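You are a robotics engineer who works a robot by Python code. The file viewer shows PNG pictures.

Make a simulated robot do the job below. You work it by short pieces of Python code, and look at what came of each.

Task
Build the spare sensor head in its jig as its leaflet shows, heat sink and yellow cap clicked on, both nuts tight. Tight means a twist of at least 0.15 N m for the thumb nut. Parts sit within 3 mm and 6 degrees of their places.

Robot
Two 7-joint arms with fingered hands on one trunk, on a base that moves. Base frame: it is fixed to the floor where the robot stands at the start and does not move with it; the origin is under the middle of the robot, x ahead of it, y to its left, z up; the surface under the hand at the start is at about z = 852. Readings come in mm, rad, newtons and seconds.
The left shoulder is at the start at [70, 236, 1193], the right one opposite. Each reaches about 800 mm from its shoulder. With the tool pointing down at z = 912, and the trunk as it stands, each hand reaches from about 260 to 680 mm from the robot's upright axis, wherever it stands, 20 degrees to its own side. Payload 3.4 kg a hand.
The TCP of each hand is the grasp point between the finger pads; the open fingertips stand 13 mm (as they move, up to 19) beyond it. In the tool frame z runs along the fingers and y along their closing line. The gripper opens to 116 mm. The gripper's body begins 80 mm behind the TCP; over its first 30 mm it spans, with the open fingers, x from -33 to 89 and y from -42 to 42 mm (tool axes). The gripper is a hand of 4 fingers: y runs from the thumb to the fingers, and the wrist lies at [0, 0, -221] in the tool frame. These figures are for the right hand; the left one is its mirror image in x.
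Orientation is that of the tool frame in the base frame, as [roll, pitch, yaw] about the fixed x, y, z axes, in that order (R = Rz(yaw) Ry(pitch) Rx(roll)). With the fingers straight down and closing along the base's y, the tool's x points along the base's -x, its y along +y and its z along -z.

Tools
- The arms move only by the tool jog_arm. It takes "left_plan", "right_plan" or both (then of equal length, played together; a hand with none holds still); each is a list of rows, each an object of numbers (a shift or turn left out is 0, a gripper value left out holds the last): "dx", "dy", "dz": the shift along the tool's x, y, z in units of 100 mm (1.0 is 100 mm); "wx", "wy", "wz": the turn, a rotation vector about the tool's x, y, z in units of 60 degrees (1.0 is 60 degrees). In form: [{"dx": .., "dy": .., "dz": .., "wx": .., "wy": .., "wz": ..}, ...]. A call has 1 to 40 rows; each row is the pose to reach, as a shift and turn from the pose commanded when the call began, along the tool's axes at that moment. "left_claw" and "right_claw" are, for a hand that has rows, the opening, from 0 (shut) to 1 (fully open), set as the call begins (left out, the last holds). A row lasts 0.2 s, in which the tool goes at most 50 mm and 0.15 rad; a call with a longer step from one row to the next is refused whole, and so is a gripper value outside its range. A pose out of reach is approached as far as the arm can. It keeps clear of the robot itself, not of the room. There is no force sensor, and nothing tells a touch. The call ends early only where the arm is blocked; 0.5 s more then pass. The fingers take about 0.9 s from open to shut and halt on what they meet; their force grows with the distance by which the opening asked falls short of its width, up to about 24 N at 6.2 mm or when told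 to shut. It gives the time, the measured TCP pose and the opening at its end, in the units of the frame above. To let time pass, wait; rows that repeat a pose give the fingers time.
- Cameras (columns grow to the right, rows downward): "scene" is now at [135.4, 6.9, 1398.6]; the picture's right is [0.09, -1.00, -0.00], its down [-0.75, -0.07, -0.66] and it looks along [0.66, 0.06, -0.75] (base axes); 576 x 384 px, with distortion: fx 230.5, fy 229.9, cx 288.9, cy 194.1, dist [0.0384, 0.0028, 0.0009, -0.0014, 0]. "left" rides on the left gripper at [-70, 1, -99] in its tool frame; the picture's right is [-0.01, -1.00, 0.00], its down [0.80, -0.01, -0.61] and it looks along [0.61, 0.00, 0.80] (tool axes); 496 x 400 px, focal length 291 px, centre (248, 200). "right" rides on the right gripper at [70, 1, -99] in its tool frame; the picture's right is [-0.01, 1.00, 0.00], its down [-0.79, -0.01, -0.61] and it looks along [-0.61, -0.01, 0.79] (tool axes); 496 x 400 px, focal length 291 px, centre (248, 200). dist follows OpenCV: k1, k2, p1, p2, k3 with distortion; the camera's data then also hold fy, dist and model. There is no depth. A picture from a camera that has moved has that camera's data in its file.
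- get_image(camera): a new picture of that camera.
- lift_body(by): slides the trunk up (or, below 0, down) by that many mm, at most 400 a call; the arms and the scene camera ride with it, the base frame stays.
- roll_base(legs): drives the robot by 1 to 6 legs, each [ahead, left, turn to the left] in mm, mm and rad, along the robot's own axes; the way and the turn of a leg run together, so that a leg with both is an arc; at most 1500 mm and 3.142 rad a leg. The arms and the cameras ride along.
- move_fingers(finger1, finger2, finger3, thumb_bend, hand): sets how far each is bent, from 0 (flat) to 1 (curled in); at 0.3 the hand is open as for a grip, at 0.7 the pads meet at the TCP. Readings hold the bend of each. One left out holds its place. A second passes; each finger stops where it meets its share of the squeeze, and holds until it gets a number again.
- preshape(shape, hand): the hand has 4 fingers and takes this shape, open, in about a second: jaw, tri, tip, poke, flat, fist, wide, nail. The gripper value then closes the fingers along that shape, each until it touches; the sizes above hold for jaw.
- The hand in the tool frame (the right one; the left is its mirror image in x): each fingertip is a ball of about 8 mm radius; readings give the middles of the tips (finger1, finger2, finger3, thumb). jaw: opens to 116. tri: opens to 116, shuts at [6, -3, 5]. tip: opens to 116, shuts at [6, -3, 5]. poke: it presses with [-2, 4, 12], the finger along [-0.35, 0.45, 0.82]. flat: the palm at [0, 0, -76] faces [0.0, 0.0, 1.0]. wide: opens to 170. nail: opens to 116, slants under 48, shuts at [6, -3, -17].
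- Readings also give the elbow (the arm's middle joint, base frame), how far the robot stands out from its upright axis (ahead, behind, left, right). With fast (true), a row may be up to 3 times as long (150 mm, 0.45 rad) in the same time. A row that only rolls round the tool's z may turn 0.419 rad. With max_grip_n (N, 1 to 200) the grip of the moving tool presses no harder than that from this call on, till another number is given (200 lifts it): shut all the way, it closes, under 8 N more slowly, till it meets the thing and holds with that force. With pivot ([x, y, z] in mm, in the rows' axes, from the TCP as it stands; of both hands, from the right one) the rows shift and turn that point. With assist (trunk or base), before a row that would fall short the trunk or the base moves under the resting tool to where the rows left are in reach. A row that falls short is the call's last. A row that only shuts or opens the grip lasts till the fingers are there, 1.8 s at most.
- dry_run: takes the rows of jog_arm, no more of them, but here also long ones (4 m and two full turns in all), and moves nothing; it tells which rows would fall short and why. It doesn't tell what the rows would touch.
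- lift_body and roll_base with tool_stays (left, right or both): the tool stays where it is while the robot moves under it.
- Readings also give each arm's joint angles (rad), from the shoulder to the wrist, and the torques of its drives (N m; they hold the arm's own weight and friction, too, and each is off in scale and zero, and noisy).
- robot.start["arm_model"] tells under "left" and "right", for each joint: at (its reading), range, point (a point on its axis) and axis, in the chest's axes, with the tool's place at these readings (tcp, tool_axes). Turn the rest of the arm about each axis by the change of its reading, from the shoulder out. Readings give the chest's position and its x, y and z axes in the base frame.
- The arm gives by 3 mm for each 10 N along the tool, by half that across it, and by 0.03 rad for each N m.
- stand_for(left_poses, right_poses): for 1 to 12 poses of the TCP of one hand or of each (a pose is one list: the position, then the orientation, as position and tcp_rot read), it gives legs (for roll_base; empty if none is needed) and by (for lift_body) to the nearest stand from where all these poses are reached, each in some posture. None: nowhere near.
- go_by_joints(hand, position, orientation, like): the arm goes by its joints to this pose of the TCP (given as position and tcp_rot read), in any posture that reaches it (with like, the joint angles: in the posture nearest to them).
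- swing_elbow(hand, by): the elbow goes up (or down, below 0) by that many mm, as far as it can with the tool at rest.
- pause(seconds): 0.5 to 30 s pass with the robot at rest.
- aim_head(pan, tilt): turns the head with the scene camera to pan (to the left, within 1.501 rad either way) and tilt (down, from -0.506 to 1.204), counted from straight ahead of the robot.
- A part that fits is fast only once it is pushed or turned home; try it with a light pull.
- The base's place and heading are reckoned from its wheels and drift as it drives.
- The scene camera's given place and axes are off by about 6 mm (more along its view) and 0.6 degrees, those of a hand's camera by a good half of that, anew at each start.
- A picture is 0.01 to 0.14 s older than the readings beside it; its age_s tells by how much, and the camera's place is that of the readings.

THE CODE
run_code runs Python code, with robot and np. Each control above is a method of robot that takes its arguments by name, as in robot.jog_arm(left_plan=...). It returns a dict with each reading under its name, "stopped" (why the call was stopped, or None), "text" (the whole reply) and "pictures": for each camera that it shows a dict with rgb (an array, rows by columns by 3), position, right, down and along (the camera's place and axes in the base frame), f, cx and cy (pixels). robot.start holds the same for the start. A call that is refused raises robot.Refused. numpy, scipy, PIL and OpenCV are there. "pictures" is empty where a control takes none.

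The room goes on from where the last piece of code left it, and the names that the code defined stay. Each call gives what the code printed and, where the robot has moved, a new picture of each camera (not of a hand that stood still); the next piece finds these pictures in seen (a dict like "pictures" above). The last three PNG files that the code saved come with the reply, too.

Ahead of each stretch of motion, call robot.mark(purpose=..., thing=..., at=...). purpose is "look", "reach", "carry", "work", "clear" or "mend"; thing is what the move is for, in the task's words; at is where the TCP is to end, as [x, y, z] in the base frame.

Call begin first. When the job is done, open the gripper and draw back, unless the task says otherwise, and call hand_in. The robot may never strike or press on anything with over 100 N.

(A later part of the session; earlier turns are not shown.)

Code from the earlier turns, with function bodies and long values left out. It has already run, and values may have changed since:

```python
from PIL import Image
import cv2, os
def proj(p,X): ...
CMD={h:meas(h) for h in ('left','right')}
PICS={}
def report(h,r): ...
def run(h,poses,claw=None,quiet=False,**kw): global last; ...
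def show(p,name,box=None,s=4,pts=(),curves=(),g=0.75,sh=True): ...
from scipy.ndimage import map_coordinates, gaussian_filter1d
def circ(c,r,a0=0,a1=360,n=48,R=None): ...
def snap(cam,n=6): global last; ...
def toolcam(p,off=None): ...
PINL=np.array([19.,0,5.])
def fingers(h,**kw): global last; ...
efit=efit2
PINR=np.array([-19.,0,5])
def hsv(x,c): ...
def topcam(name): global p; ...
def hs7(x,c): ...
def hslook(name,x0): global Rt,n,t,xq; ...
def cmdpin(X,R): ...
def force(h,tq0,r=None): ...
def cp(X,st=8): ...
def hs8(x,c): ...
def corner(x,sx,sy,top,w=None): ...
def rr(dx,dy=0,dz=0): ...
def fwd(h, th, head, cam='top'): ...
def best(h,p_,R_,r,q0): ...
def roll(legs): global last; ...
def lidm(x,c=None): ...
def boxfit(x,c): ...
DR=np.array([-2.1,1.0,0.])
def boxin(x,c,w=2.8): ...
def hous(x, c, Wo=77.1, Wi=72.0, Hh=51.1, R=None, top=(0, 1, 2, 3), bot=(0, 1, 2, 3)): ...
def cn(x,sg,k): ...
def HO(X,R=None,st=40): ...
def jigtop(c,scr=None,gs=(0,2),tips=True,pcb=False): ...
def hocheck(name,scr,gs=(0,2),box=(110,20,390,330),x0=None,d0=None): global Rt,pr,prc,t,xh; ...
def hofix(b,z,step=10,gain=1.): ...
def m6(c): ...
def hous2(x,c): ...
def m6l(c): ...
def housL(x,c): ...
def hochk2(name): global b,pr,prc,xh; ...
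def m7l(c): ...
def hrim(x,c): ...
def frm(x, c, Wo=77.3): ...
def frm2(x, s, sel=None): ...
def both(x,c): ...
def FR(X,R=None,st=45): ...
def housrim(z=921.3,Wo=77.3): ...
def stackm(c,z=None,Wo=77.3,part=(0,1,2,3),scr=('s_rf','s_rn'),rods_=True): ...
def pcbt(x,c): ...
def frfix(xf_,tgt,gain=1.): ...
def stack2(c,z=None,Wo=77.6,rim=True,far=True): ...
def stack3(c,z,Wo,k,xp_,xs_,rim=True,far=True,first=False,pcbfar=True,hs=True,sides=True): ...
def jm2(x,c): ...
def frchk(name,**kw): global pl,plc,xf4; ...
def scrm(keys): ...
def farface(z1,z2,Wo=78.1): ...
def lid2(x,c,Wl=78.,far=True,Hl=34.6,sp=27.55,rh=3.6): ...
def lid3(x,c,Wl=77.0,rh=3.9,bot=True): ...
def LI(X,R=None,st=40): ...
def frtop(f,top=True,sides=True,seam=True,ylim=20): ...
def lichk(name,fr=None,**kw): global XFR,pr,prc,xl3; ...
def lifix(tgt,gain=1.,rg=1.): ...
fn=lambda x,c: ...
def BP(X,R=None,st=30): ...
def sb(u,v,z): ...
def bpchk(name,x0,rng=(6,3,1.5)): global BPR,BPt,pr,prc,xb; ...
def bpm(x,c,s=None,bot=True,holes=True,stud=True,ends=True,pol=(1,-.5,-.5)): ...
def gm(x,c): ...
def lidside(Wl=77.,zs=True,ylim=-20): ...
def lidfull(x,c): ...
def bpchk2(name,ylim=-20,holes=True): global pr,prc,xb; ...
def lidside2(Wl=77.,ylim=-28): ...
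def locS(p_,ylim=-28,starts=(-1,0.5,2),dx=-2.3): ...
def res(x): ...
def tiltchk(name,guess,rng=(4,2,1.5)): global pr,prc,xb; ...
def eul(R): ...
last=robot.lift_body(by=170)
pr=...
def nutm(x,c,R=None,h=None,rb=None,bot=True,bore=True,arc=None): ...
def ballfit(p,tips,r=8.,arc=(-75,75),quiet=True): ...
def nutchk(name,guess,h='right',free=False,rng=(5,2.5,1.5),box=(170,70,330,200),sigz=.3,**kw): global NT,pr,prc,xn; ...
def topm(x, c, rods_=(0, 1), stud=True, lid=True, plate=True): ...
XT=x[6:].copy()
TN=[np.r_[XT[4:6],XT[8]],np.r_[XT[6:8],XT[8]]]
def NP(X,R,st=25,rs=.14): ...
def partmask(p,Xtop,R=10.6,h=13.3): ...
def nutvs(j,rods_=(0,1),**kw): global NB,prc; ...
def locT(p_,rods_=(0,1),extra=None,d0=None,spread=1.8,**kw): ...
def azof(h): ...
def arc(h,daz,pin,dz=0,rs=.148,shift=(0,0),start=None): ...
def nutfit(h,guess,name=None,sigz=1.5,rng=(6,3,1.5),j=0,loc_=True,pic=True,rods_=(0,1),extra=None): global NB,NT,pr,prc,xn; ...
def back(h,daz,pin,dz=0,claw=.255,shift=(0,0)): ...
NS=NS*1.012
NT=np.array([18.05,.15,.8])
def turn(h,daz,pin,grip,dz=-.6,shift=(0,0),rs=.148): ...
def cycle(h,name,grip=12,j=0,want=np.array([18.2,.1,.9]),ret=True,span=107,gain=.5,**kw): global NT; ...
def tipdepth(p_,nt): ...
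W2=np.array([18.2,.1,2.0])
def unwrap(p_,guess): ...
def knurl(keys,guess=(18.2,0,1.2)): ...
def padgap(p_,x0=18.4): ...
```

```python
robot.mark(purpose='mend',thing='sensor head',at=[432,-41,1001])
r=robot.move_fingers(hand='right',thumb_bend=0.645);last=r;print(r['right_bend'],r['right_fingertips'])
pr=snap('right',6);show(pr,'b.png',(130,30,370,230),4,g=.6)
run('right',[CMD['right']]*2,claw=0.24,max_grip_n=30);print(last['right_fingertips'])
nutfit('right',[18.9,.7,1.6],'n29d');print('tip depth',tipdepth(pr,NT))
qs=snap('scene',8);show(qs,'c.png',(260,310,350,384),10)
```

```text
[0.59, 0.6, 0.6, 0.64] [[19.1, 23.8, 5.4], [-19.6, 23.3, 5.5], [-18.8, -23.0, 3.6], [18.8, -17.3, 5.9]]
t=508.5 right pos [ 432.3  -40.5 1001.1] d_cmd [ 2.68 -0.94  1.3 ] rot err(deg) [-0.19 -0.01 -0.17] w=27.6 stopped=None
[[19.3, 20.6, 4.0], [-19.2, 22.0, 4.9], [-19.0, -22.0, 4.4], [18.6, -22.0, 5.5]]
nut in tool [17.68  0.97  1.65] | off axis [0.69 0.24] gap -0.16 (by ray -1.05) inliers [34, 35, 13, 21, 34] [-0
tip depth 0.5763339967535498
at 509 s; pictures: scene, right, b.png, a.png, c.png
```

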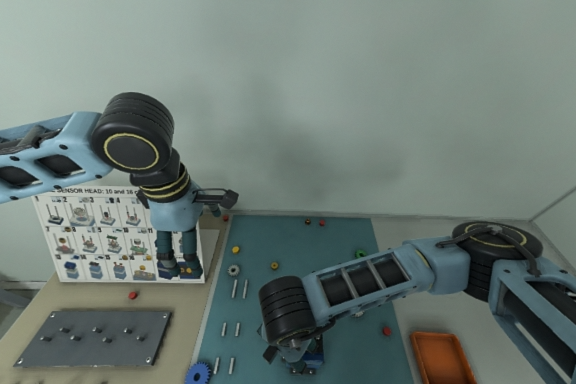

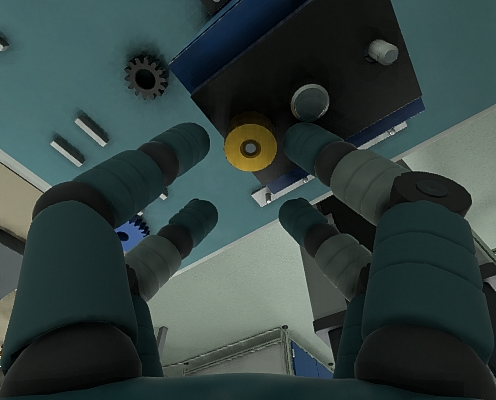

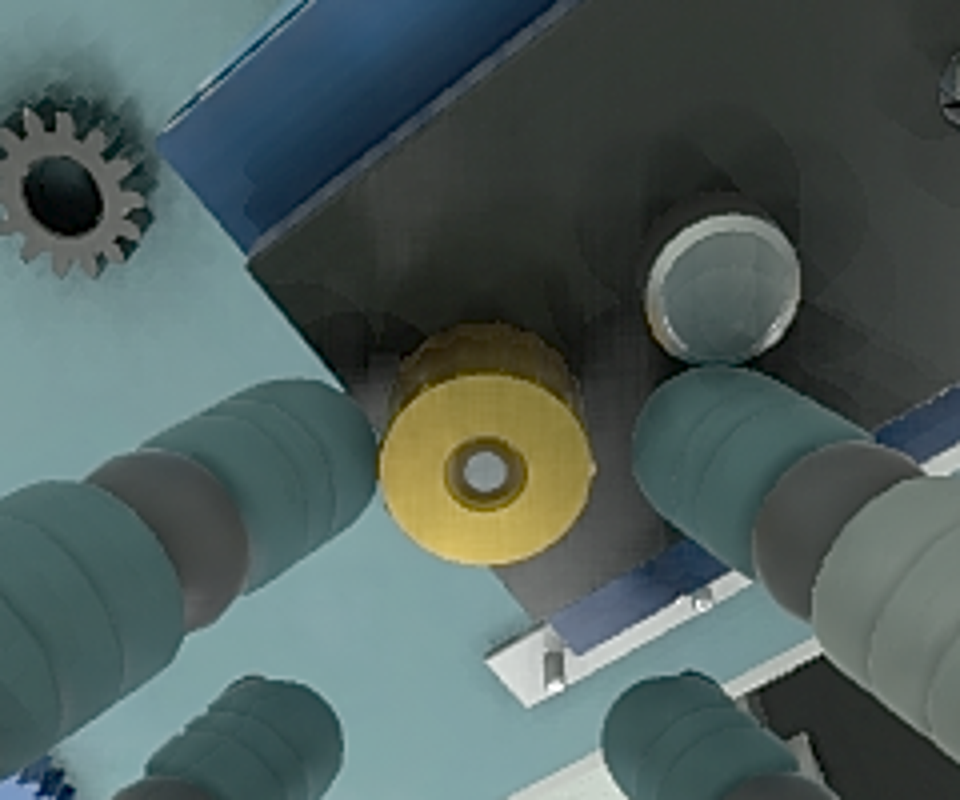

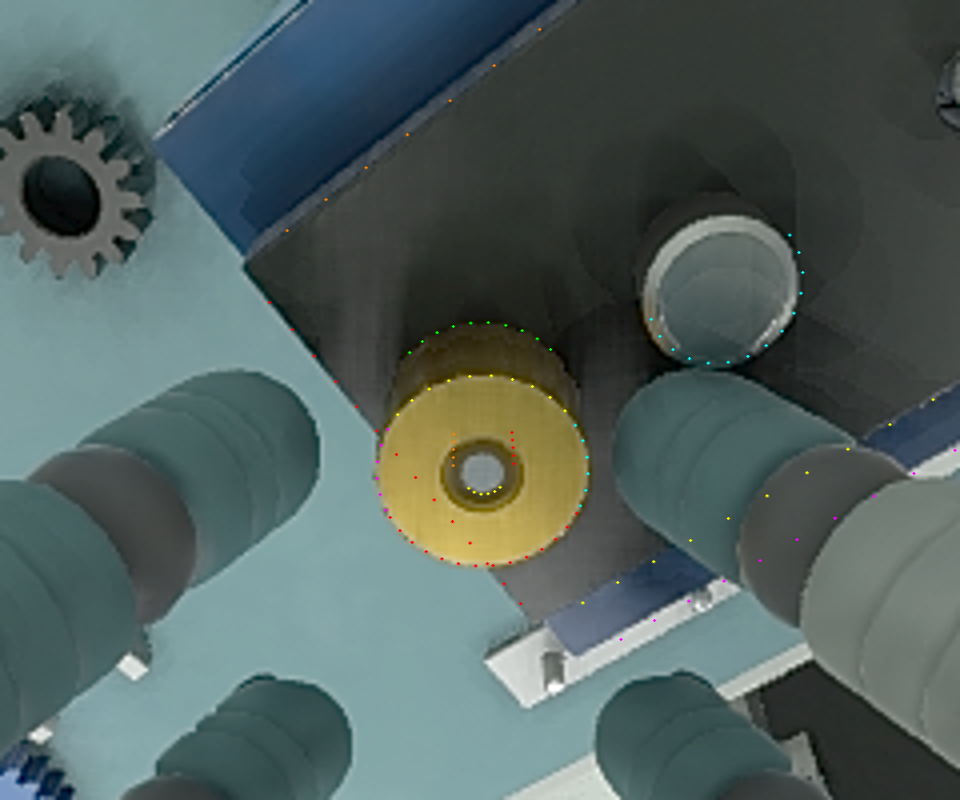

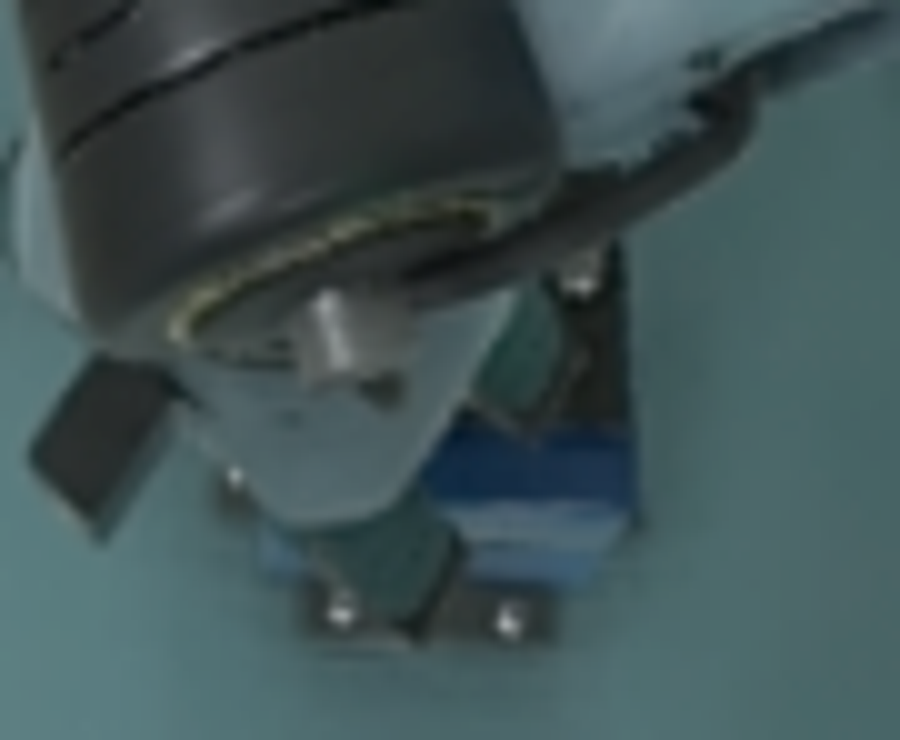

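```python
robot.mark(purpose='work',thing='thumb nut',at=[436,-35,1002])
W3=np.array([18.4,0,2.4]);R_=CMD['right'][1];e_=R_@(NT-W3)
run('right',arc('right',-27,W3+[0,0,2],dz=e_[2],shift=e_[:2]),quiet=True)
nutfit('right',W3,'n30o',loc_=False)
tq1=np.array(last['right_joint torques']);print(tq1)
run('right',[CMD['right']]*4,claw=0.06,max_grip_n=200);print(last['right_fingertips'])
nutfit('right',NT,'n30c',loc_=False);print(padgap(pr));tq2=np.array(last['right_joint torques']);print(tq2)
```

```text
nut in tool [17.43  0.56  2.35]
[ 7.49 -0.56  4.59  1.84 -0.03 -0.03  0.06]
t=511.4 right pos [437.9 -36.9 999.9] d_cmd [ 3.18 -2.83 -0.65] rot err(deg) [0.07 0.21 0.18] w=12.5 stopped=None
[[18.7, 15.8, 3.7], [-20.0, 6.4, 0.9], [-18.5, -4.8, 0.6], [19.4, -13.8, 4.5]]
nut in tool [16.68  1.    2.66]
[np.int64(37), np.int64(39), np.int64(39), np.int64(39), np.int64(41), np.int64(41), np.int64(41), np.int64(43), np.int64(43)]
[ 7.44 -1.71  4.63  2.24  0.63 -0.28  0.01]
at 511 s; pictures: scene, right, a.png
```

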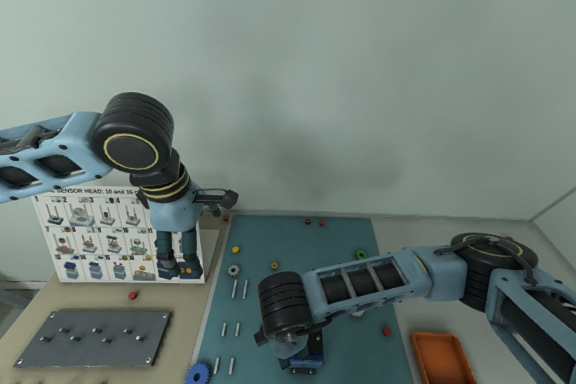

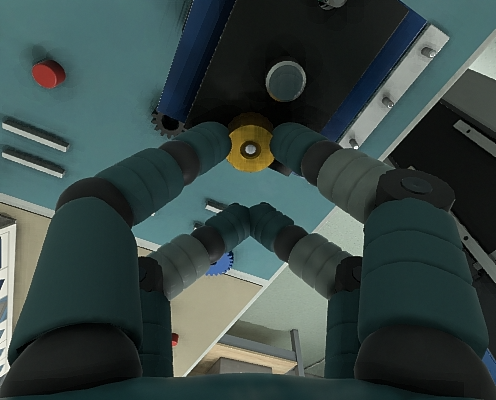

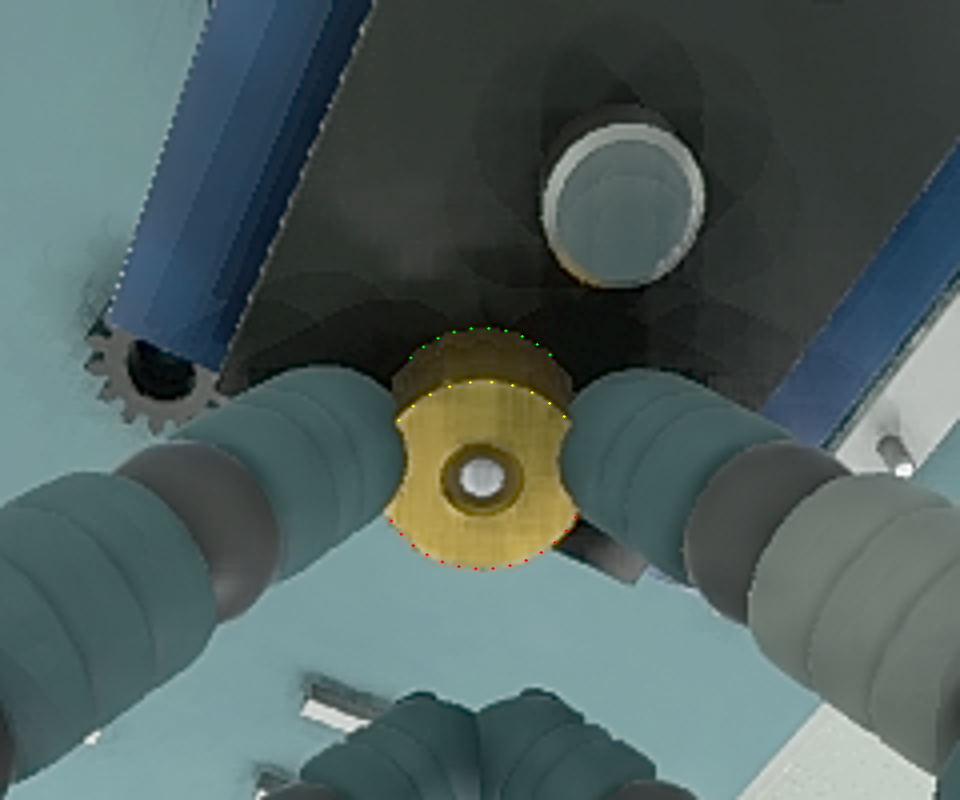

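```python
n0=NT.copy();c,R_=CMD['right'];z_0=last['right_position'][2]
run('right',[(c+[0,0,-3.5],R_),(c+[0,0,-7],R_)])
force('right',tq2);force('right',tq1);print(last['right_fingertips'],last['right_joint torques'])
nutfit('right',n0-[0,0,1.5],'n30p',loc_=False);print(padgap(pr),'moved',NT-n0)
```

```text
t=512.4 right pos [439.1 -37.2 997.6] d_cmd [ 4.38 -3.13  4.05] rot err(deg) [-0.17 -0.27  0.24] w=12.9 stopped=None
force by the hand [ -2.    2.6 -12. ] res [ 0.17  0.45  0.01  0.1   0.11 -0.19  0.09]
force by the hand [ -4.    2.8 -10.2] res [ 0.58  0.12 -0.07 -0.42  0.35 -0.2   0.07]
[[18.7, 15.8, 3.7], [-20.0, 6.4, 0.9], [-18.5, -4.8, 0.6], [19.4, -13.8, 4.5]] [5.02, -0.94, 1.58, 1.02, 0.95, -0.95, 0.09]
nut in tool [16.76  1.03  0.57]
[np.int64(42), np.int64(42), np.int64(42), np.int64(42), np.int64(43), np.int64(43), np.int64(44), np.int64(44), np.int64(45)] moved [ 0.08  0.03 -2.1 ]
at 512 s; pictures: scene, a.png
```

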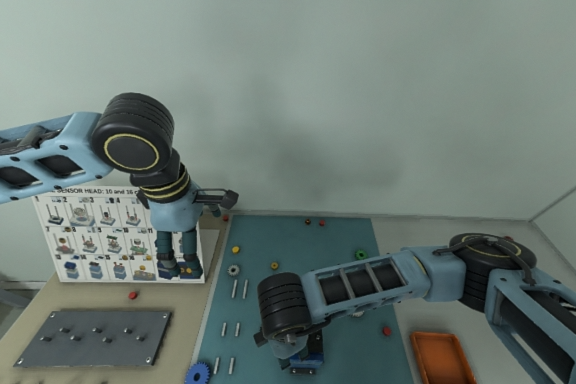

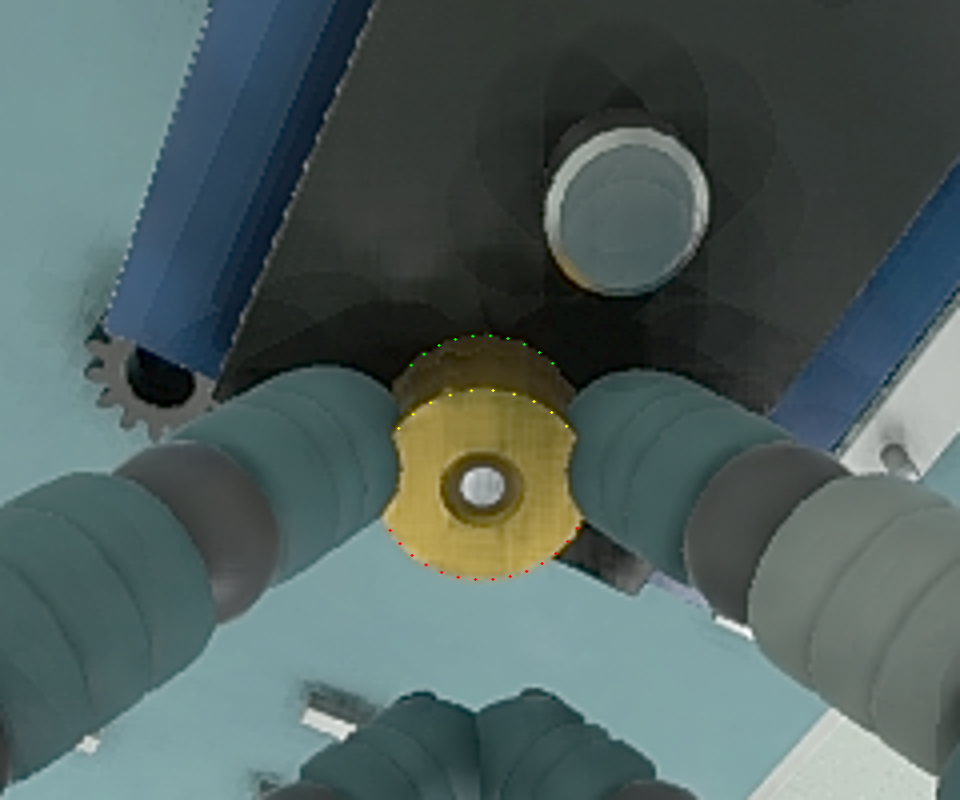

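```python
n1=NT.copy()
def studv(p_):
    a=p_['rgb'].astype(float).sum(2);return a
pA=pr
last=robot.pause(seconds=0.5);report('right',last);force('right',tq2)
nutfit('right',n1,'n30q',loc_=False,sigz=1.5);print('moved',NT-n1)
A=cv2.cvtColor(pA['rgb'],cv2.COLOR_RGB2GRAY).astype(np.float32);B_=cv2.cvtColor(pr['rgb'],cv2.COLOR_RGB2GRAY).astype(np.float32);C_=cv2.cvtColor(PICS['r_n30c']['rgb'],cv2.COLOR_RGB2GRAY).astype(np.float32)
def shift(A,B,box):
    x0,y0,x1,y1=box;w=np.eye(2,3,dtype=np.float32);_,w=cv2.findTransformECC(A[y0:y1,x0:x1],B[y0:y1,x0:x1],w,cv2.MOTION_TRANSLATION,(3,100,1e-6),None,3);return w[:,2]
for nm,box in[('bore',(236,138,266,168)),('stud',(258,55,315,108))]: print(nm,'push',shift(C_,A,box),'pause',shift(A,B_,box))
```

```text
t=512.9 right pos [439.2 -37.3 997.5] d_cmd [ 4.48 -3.23  3.95] rot err(deg) [-0.22 -0.3   0.13] w=12.8 stopped=None
force by the hand [ -2.4   4.7 -14. ] res [-0.11  0.62  0.27  0.09  0.1  -0.18  0.02]
nut in tool [16.66  1.03  0.38]
moved [-0.09  0.   -0.18]
bore push [-0.04  2.1 ] pause [0.1  0.47]
stud push [0.79 1.19] pause [-0.11  0.72]
at 513 s; pictures: scene, a.png
```

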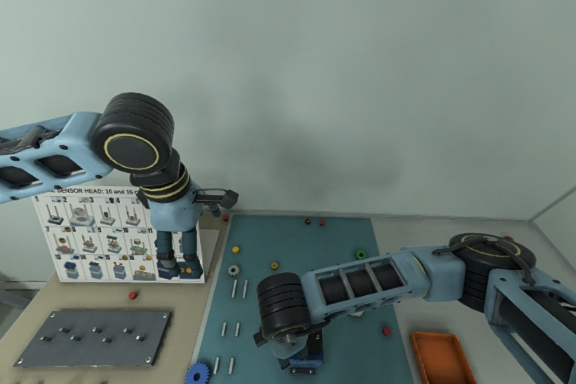

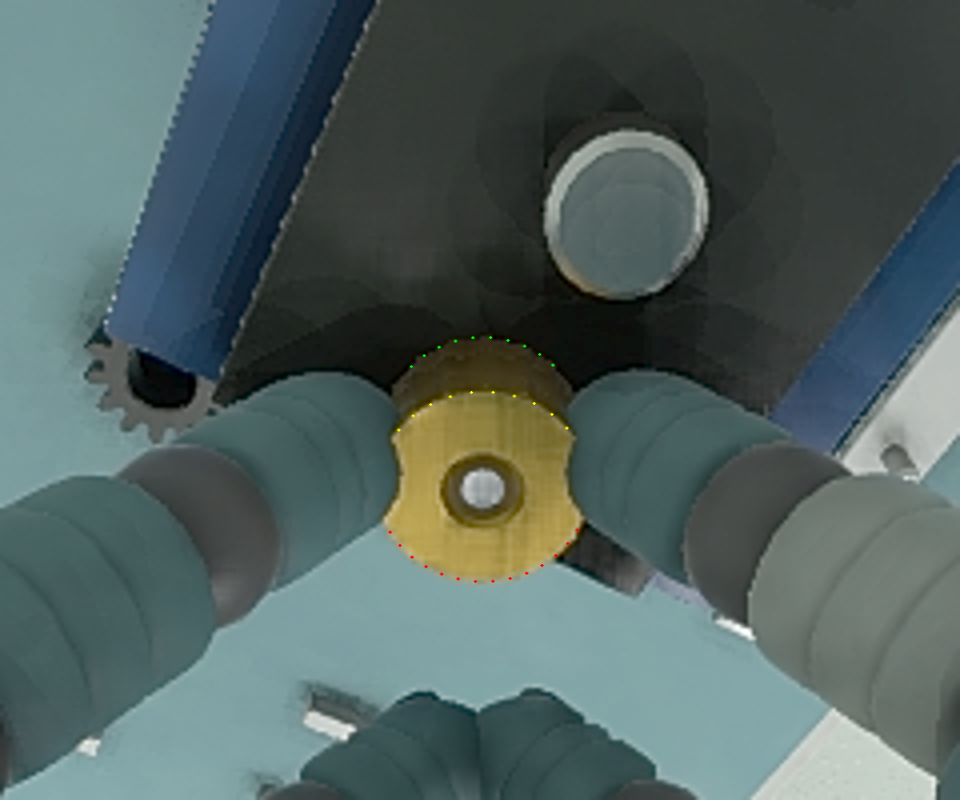

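```python
import inspect
print(PINR,PINL,DR,NS,NT,TN,XT)
from PIL import Image
for c in ['scene','right','left']:
    im=robot.get_image(camera=c)['pictures'][c]['rgb']
    Image.fromarray(im).resize((im.shape[1]*2,im.shape[0]*2),Image.LANCZOS).save(c+'_now.png')
```

```text
[-19.   0.   5.] [19.  0.  5.] [-2.1  1.   0. ] [10.05 13.26  3.99] [16.66  1.03  0.38] [array([443.93, -51.1 , 997.9 ]), array([ 446.03, -105.85,  997.9 ])] [ 445.6   -78.03  986.26    1.77  443.93  -50.6   446.03 -105.85  997.9     8.03]
at 513 s; pictures: scene_now.png, right_now.png, left_now.png
```

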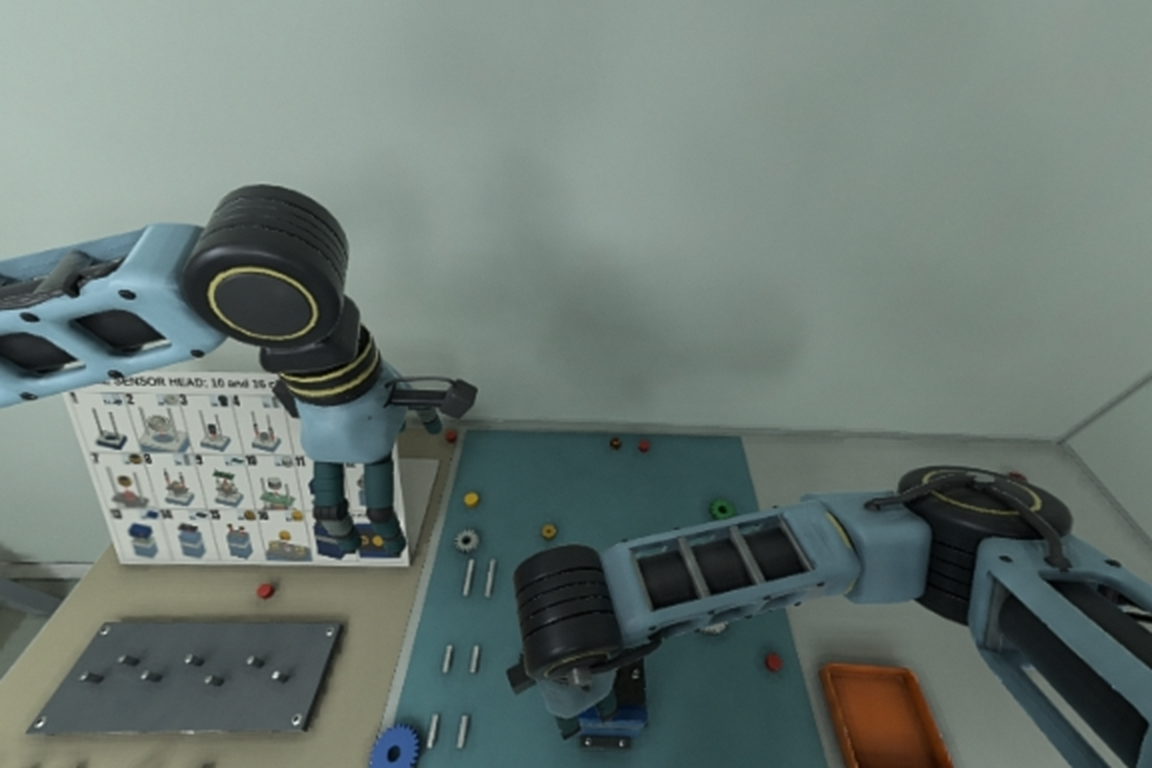

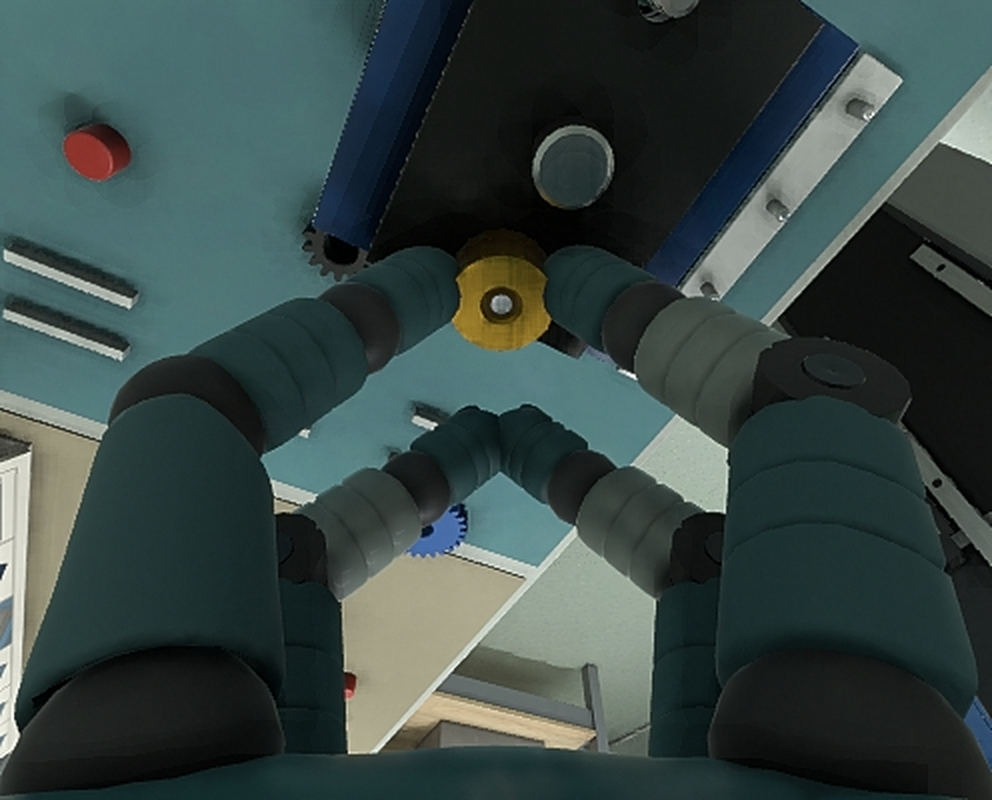

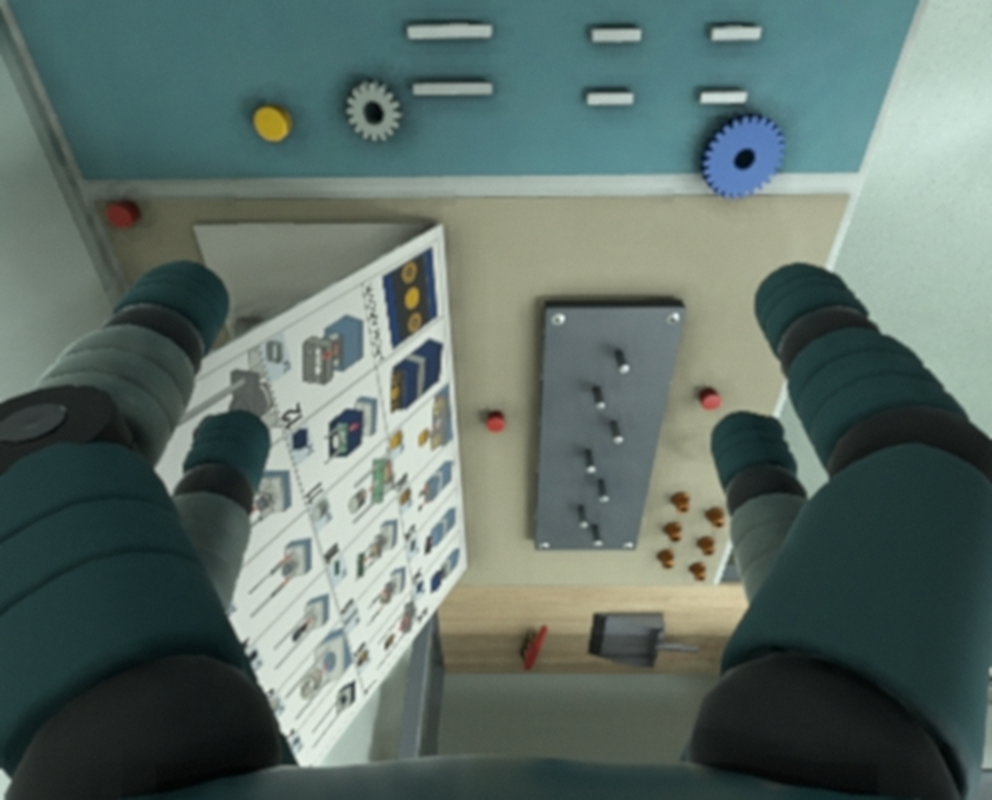

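```python
import linecache
print(len(PICS))
ks=list(PICS)
print([ (k,PICS[k].get('w')) for k in ks[-75:]])
print(PICS[ks[-1]].keys())
fs=[k for k in linecache.cache if 'site-packages' not in k and 'lib/python' not in k]
print(len(fs),fs[-5:])
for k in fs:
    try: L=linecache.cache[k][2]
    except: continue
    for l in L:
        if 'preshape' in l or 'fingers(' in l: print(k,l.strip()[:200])
r=robot.get_image(camera='right');print(r.keys());print(r['text'])
```

```text
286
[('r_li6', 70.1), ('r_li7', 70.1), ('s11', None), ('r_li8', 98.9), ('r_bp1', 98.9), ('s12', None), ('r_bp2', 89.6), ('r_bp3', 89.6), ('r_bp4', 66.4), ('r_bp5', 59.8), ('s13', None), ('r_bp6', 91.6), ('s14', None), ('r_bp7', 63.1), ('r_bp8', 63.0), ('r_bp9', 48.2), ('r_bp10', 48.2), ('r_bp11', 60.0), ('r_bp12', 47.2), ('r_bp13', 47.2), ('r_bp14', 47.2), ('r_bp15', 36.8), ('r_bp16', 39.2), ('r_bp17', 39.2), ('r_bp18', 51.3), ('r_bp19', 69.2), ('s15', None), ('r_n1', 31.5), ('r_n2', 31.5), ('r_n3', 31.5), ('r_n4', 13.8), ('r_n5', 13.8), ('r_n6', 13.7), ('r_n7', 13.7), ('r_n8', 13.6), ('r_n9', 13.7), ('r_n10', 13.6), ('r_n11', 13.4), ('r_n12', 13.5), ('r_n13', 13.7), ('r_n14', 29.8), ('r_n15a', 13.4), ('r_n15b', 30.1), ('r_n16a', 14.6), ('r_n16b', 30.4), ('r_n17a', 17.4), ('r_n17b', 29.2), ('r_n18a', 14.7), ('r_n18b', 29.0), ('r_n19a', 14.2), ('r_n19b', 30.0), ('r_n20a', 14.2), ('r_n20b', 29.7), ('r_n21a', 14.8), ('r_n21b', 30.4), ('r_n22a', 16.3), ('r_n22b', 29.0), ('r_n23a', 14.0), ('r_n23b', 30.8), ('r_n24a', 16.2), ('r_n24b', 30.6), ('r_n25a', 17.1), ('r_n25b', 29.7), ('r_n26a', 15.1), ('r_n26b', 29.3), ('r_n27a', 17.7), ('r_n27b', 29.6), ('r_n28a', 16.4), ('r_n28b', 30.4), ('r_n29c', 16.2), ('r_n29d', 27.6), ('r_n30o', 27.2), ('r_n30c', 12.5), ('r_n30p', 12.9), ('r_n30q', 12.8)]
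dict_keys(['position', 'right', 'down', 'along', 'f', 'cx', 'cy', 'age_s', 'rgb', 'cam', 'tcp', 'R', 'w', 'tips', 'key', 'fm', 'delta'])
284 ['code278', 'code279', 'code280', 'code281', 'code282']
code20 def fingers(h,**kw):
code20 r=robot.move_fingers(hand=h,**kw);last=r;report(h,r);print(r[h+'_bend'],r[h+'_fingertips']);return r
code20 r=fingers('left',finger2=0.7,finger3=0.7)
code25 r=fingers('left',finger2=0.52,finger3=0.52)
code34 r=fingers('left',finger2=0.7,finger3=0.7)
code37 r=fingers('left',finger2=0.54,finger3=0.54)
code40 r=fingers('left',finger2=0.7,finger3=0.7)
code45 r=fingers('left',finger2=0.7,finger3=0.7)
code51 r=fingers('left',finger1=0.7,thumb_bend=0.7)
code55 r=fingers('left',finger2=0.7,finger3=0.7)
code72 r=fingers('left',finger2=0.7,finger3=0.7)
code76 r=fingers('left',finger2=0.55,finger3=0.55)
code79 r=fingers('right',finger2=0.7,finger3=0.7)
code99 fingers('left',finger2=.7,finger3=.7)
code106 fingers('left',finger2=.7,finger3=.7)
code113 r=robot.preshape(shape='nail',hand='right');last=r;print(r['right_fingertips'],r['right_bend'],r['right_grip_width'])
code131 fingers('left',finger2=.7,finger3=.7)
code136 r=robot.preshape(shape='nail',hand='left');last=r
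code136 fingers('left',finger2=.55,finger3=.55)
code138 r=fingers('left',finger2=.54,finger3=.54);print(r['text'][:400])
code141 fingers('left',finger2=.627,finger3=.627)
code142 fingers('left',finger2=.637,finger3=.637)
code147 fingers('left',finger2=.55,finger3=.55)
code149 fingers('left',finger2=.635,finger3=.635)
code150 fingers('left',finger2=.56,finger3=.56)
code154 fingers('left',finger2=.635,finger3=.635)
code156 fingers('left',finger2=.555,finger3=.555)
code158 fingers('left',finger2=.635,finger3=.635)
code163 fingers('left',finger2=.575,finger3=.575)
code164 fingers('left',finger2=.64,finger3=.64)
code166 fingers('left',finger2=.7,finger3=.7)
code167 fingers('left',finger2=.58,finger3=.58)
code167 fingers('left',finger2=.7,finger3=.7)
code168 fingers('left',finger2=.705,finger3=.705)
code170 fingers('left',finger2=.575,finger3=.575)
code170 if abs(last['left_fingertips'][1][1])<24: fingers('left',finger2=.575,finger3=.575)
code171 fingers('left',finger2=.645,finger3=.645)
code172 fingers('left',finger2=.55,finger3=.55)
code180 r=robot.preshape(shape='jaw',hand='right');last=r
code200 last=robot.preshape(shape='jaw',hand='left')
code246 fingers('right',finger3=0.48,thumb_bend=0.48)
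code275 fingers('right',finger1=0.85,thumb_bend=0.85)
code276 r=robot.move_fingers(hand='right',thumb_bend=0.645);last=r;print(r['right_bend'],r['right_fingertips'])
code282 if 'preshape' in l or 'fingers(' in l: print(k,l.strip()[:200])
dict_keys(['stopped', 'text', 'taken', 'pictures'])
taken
at 513 s; pictures: none, as the robot has not moved
```

```python
for k in('r_n4','r_n13','r_n30c','r_n30p','r_n30q'): print(k,PICS[k]['tips'])
robot.mark(purpose='work',thing='thumb nut',at=[437,-36,998])
def gray(p_): return cv2.cvtColor(p_['rgb'],cv2.COLOR_RGB2GRAY).astype(np.float32)
BOX=dict(bore=(238,140,264,166),padL=(180,118,226,175),padR=(276,118,322,175),stud=(258,55,315,108),midL=(110,145,190,215),midR=(315,145,385,215))
def cmp(pa,pb,B=BOX):
    o={}
    for nm,box in B.items():
        try: o[nm]=shift(gray(pa),gray(pb),box).round(2).tolist()
        except Exception as e: o[nm]=None
    print(o)
p0=snap('right',8)
cmp(PICS['r_n30c'],PICS['r_n30p']);cmp(PICS['r_n30p'],PICS['r_n30q']);cmp(PICS['r_n30q'],p0)
fingers('right',finger2=0.62,finger3=0.62)
p1=snap('right',8);cmp(p0,p1);force('right',tq2)
show(p1,'a.png',(130,30,370,230),4,g=.6)
```

```text
r_n4 [[ 18.7  17.4   5.4]
 [-19.3   6.9   2.4]
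 [-18.4  -5.4   2.5]
 [ 19.5 -14.7   4.3]]
r_n13 [[ 18.7  16.3   4.6]
 [-19.3   6.9   2.4]
 [-18.4  -5.4   2.5]
 [ 19.6 -16.3   5.2]]
r_n30c [[ 18.7  15.8   3.7]
 [-20.    6.4   0.9]
 [-18.5  -4.8   0.6]
 [ 19.4 -13.8   4.5]]
r_n30p [[ 18.7  15.8   3.7]
 [-20.    6.4   0.9]
 [-18.5  -4.8   0.6]
 [ 19.4 -13.8   4.5]]
r_n30q [[ 18.7  15.8   3.7]
 [-20.    6.4   0.9]
 [-18.5  -4.8   0.6]
 [ 19.4 -13.8   4.5]]
{'bore': [-0.03999999910593033, 2.0899999141693115], 'padL': [-0.18000000715255737, 0.4300000071525574], 'padR': [0.3100000023841858, 0.7699999809265137], 'stud': [0.7900000214576721, 1.190000057220459], 'midL': [-0.4099999964237213, 0.25], 'midR': [0.8399999737739563, 0.5799999833106995]}
{'bore': [0.10000000149011612, 0.4699999988079071], 'padL': [0.10000000149011612, 1.2000000476837158], 'padR': [-0.07000000029802322, 0.05999999865889549], 'stud': [-0.10999999940395355, 0.7200000286102295], 'midL': [0.2800000011920929, 0.6100000143051147], 'midR': [0.05999999865889549, 0.10000000149011612]}
{'bore': [0.0, 0.0], 'padL': [-0.0, 0.009999999776482582], 'padR': [-0.009999999776482582, 0.0], 'stud': [0.009999999776482582, -0.0], 'midL': [-0.0, 0.0], 'midR': [-0.009999999776482582, -0.0]}
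t=513.8 right pos [438.8 -37.3 997.6] d_cmd [ 4.08 -3.23  4.05] rot err(deg) [-0.22 -0.3   0.13] w=14.6 stopped=None
[0.65, 0.62, 0.62, 0.66] [[18.7, 15.8, 3.7], [-18.0, 20.1, 3.9], [-19.4, -19.1, 4.0], [19.0, -13.8, 4.9]]
{'bore': [-1.0099999904632568, -0.3700000047683716], 'padL': [-1.2799999713897705, -1.1200000047683716], 'padR': [-0.3199999928474426, 0.28999999165534973], 'stud': [-1.2999999523162842, -0.49000000953674316], 'midL': [-0.5, -0.800000011920929], 'midR': [-0.4300000071525574, 0.10999999940395355]}
force by the hand [ -1.1   4.7 -13.6] res [-0.11  1.07  0.25  0.41  0.07 -0.32 -0.04]
at 514 s; pictures: scene, a.png
```

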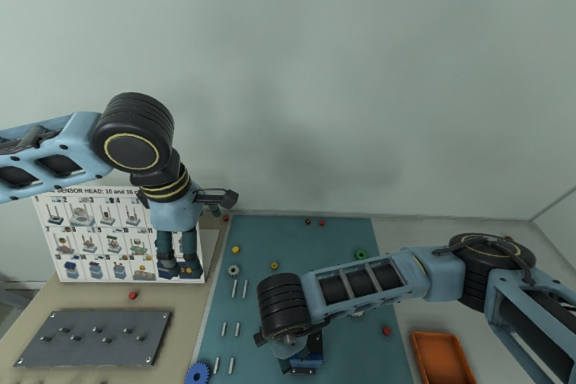

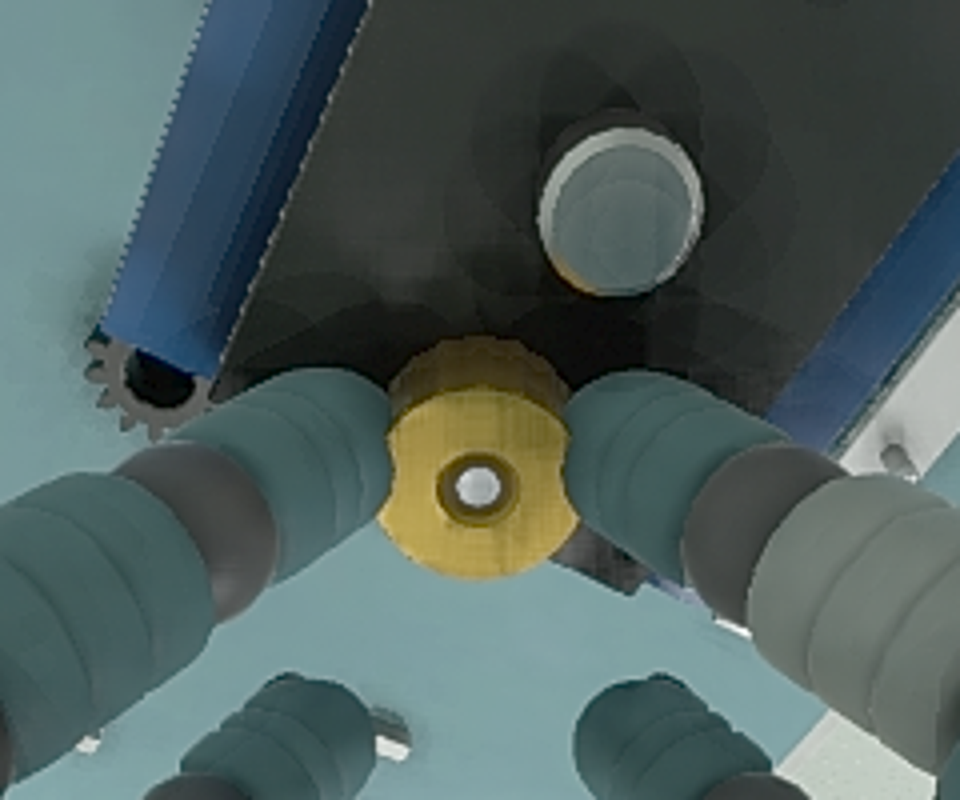

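```python
fingers('right',finger1=0.85,thumb_bend=0.85)
p2=snap('right',8);cmp(p1,p2);force('right',tq2)
print([padgap(p) for p in(PICS['r_n13'],p0,p1,p2)])
show(p2,'a.png',(130,30,370,230),4,g=.6)
```

```text
t=514.7 right pos [438.8 -35.4 998.4] d_cmd [ 4.08 -1.33  4.85] rot err(deg) [-0.11 -0.5   0.41] w=15.8 stopped=None
[0.63, 0.62, 0.62, 0.68] [[19.0, 18.0, 4.9], [-18.0, 20.1, 3.9], [-19.4, -19.1, 4.0], [19.4, -11.7, 4.9]]
{'bore': [6.550000190734863, -0.9100000262260437], 'padL': [5.869999885559082, -1.2999999523162842], 'padR': [7.320000171661377, -0.7400000095367432], 'stud': [7.53000020980835, -1.100000023841858], 'midL': [5.849999904632568, -1.190000057220459], 'midR': [6.460000038146973, -0.009999999776482582]}
force by the hand [ -5.8   0.8 -12.4] res [ 0.03  0.85  0.48 -0.28  0.38 -0.31  0.2 ]
[[np.int64(44), np.int64(43), np.int64(43), np.int64(45), np.int64(45), np.int64(45), np.int64(45), np.int64(45), np.int64(47)], [np.int64(42), np.int64(42), np.int64(42), np.int64(42), np.int64(42), np.int64(42), np.int64(43), np.int64(44), np.int64(44)], [np.int64(43), np.int64(43), np.int64(43), np.int64(43), np.int64(43), np.int64(43), np.int64(43), np.int64(45), np.int64(45)], [np.int64(45), np.int64(45), np.int64(45), np.int64(45), np.int64(45), np.int64(45), np.int64(46), np.int64(46), np.int64(47)]]
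at 515 s; pictures: scene, a.png
```

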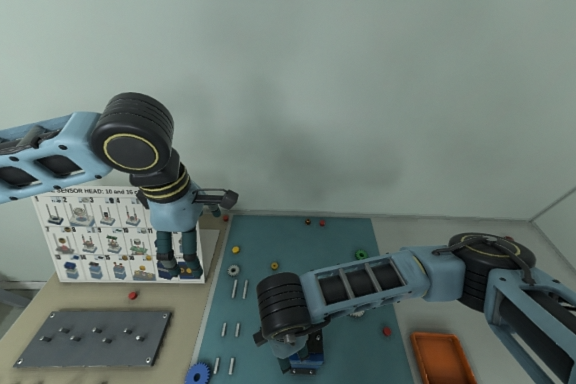

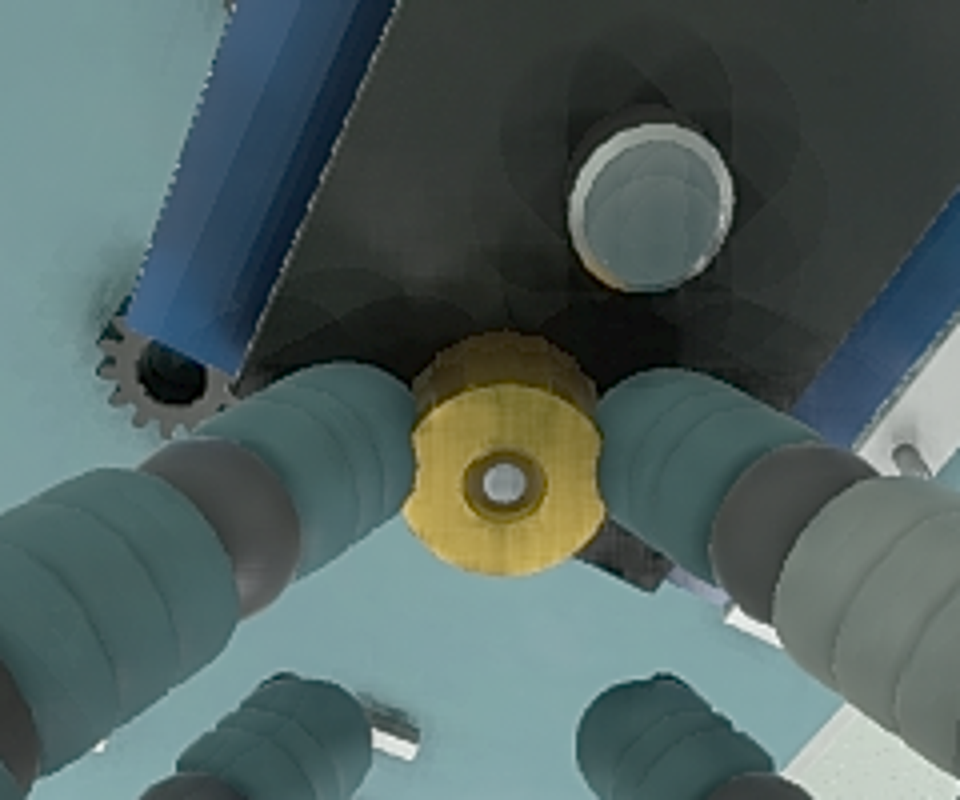

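```python
p3=snap('right',8);cmp(p2,p3);print(last['text'])
```

```text
{'bore': [-0.009999999776482582, 0.009999999776482582], 'padL': [-0.0, 0.009999999776482582], 'padR': [-0.0, 0.009999999776482582], 'stud': [0.0, 0.0], 'midL': [0.0, -0.0], 'midR': [0.009999999776482582, 0.009999999776482582]}
time_s: 514.7
left_position: [549.2, 131.0, 1191.6]
left_tcp_rot: [3.132, -0.002, 1.6]
left_grip_width: 105.3
left_shape: jaw
left_bend: [0.34, 0.34, 0.34, 0.34]
left_fingertips: [[-19.3, 59.9, 5.7], [19.2, 59.9, 6.0], [19.2, -59.6, 5.2], [-18.9, -61.0, 5.1]]
left_joint angles: [1.545, 1.087, -1.335, 2.335, 1.698, -1.731, 1.285]
left_joint torques: [7.53, -0.73, 6.21, -0.36, 0.01, 0.04, -0.01]
left_elbow: [422.7, 405.4, 1361.8]
right_position: [438.8, -35.4, 998.4]
right_tcp_rot: [-3.135, -0.006, -1.04]
right_grip_width: 15.8
right_shape: fingers
right_bend: [0.63, 0.62, 0.62, 0.68]
right_fingertips: [[19.0, 18.0, 4.9], [-18.0, 20.1, 3.9], [-19.4, -19.1, 4.0], [19.4, -11.7, 4.9]]
right_joint angles: [1.063, 0.232, -1.707, 2.103, -2.131, 1.616, 1.363]
right_joint torques: [3.42, -0.83, 0.67, 1.6, 2.18, -0.95, 0.12]
right_elbow: [506.2, -330.7, 1223.0]
trunk travel left (down, up): [-865.0, 75.0]
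robot x, y, heading: [201.0, -63.2, -0.001]
stands out: [417.0, 263.0, 531.0, 333.0]
chest position: [206.4, -58.9, 1359.8]
chest axes: [[1.0, 0.0002, -0.0028], [-0.0002, 1.0, -0.001], [0.0028, 0.001, 1.0]]
head pan, tilt: [0.087, 0.843]
at 515 s; pictures: none, as the robot has not moved
```

```python
c,R_=CMD['right']
run('right',[(c+[0,0,2.5],R_),(c+[0,0,5.5],R_),(c+[0,0,5.5],R_)],claw=0.0,max_grip_n=200)
print(last['right_fingertips'],last['right_bend'],last['right_joint torques']);force('right',tq2)
nutfit('right',[17.5,.5,1.],'n31c');p4=pr;cmp(p0,p4);print(padgap(p4),'tip depth',tipdepth(pr,NT))
```

```text
t=515.9 right pos [437.5 -36.5 999.9] d_cmd [ 2.78 -2.43  0.85] rot err(deg) [ 0.1  -0.05  0.36] w=9.2 stopped=None
[[17.9, 20.0, 4.8], [-18.6, 8.1, 5.7], [-19.0, -5.8, 4.4], [19.0, -16.0, 5.2]] [0.62, 0.7, 0.71, 0.66] [6.64, -1.6, 4.12, 2.0, 0.96, -0.12, 0.05]
force by the hand [-1.  -0.7 -1.5] res [-0.21 -0.06  0.26 -0.25  0.07  0.06  0.06]
nut in tool [17.37  1.17  1.68] | off axis [ 0.51 -0.32] gap -0.12 (by ray -1.15) inliers [15, 51, 7, 21, 18] [1. 
{'bore': [0.4000000059604645, -2.9200000762939453], 'padL': [-3.1700000762939453, -2.2300000190734863], 'padR': [6.139999866485596, -2.380000114440918], 'stud': [0.20000000298023224, -3.1700000762939453], 'midL': [-1.8799999952316284, -1.350000023841858], 'midR': [8.520000457763672, 0.25999999046325684]}
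[np.int64(52), np.int64(52), np.int64(52), np.int64(53), np.int64(53), np.int64(53), np.int64(53), np.int64(53), np.int64(53)] tip depth 0.32171304911212883
at 516 s; pictures: scene, right, a.png
```

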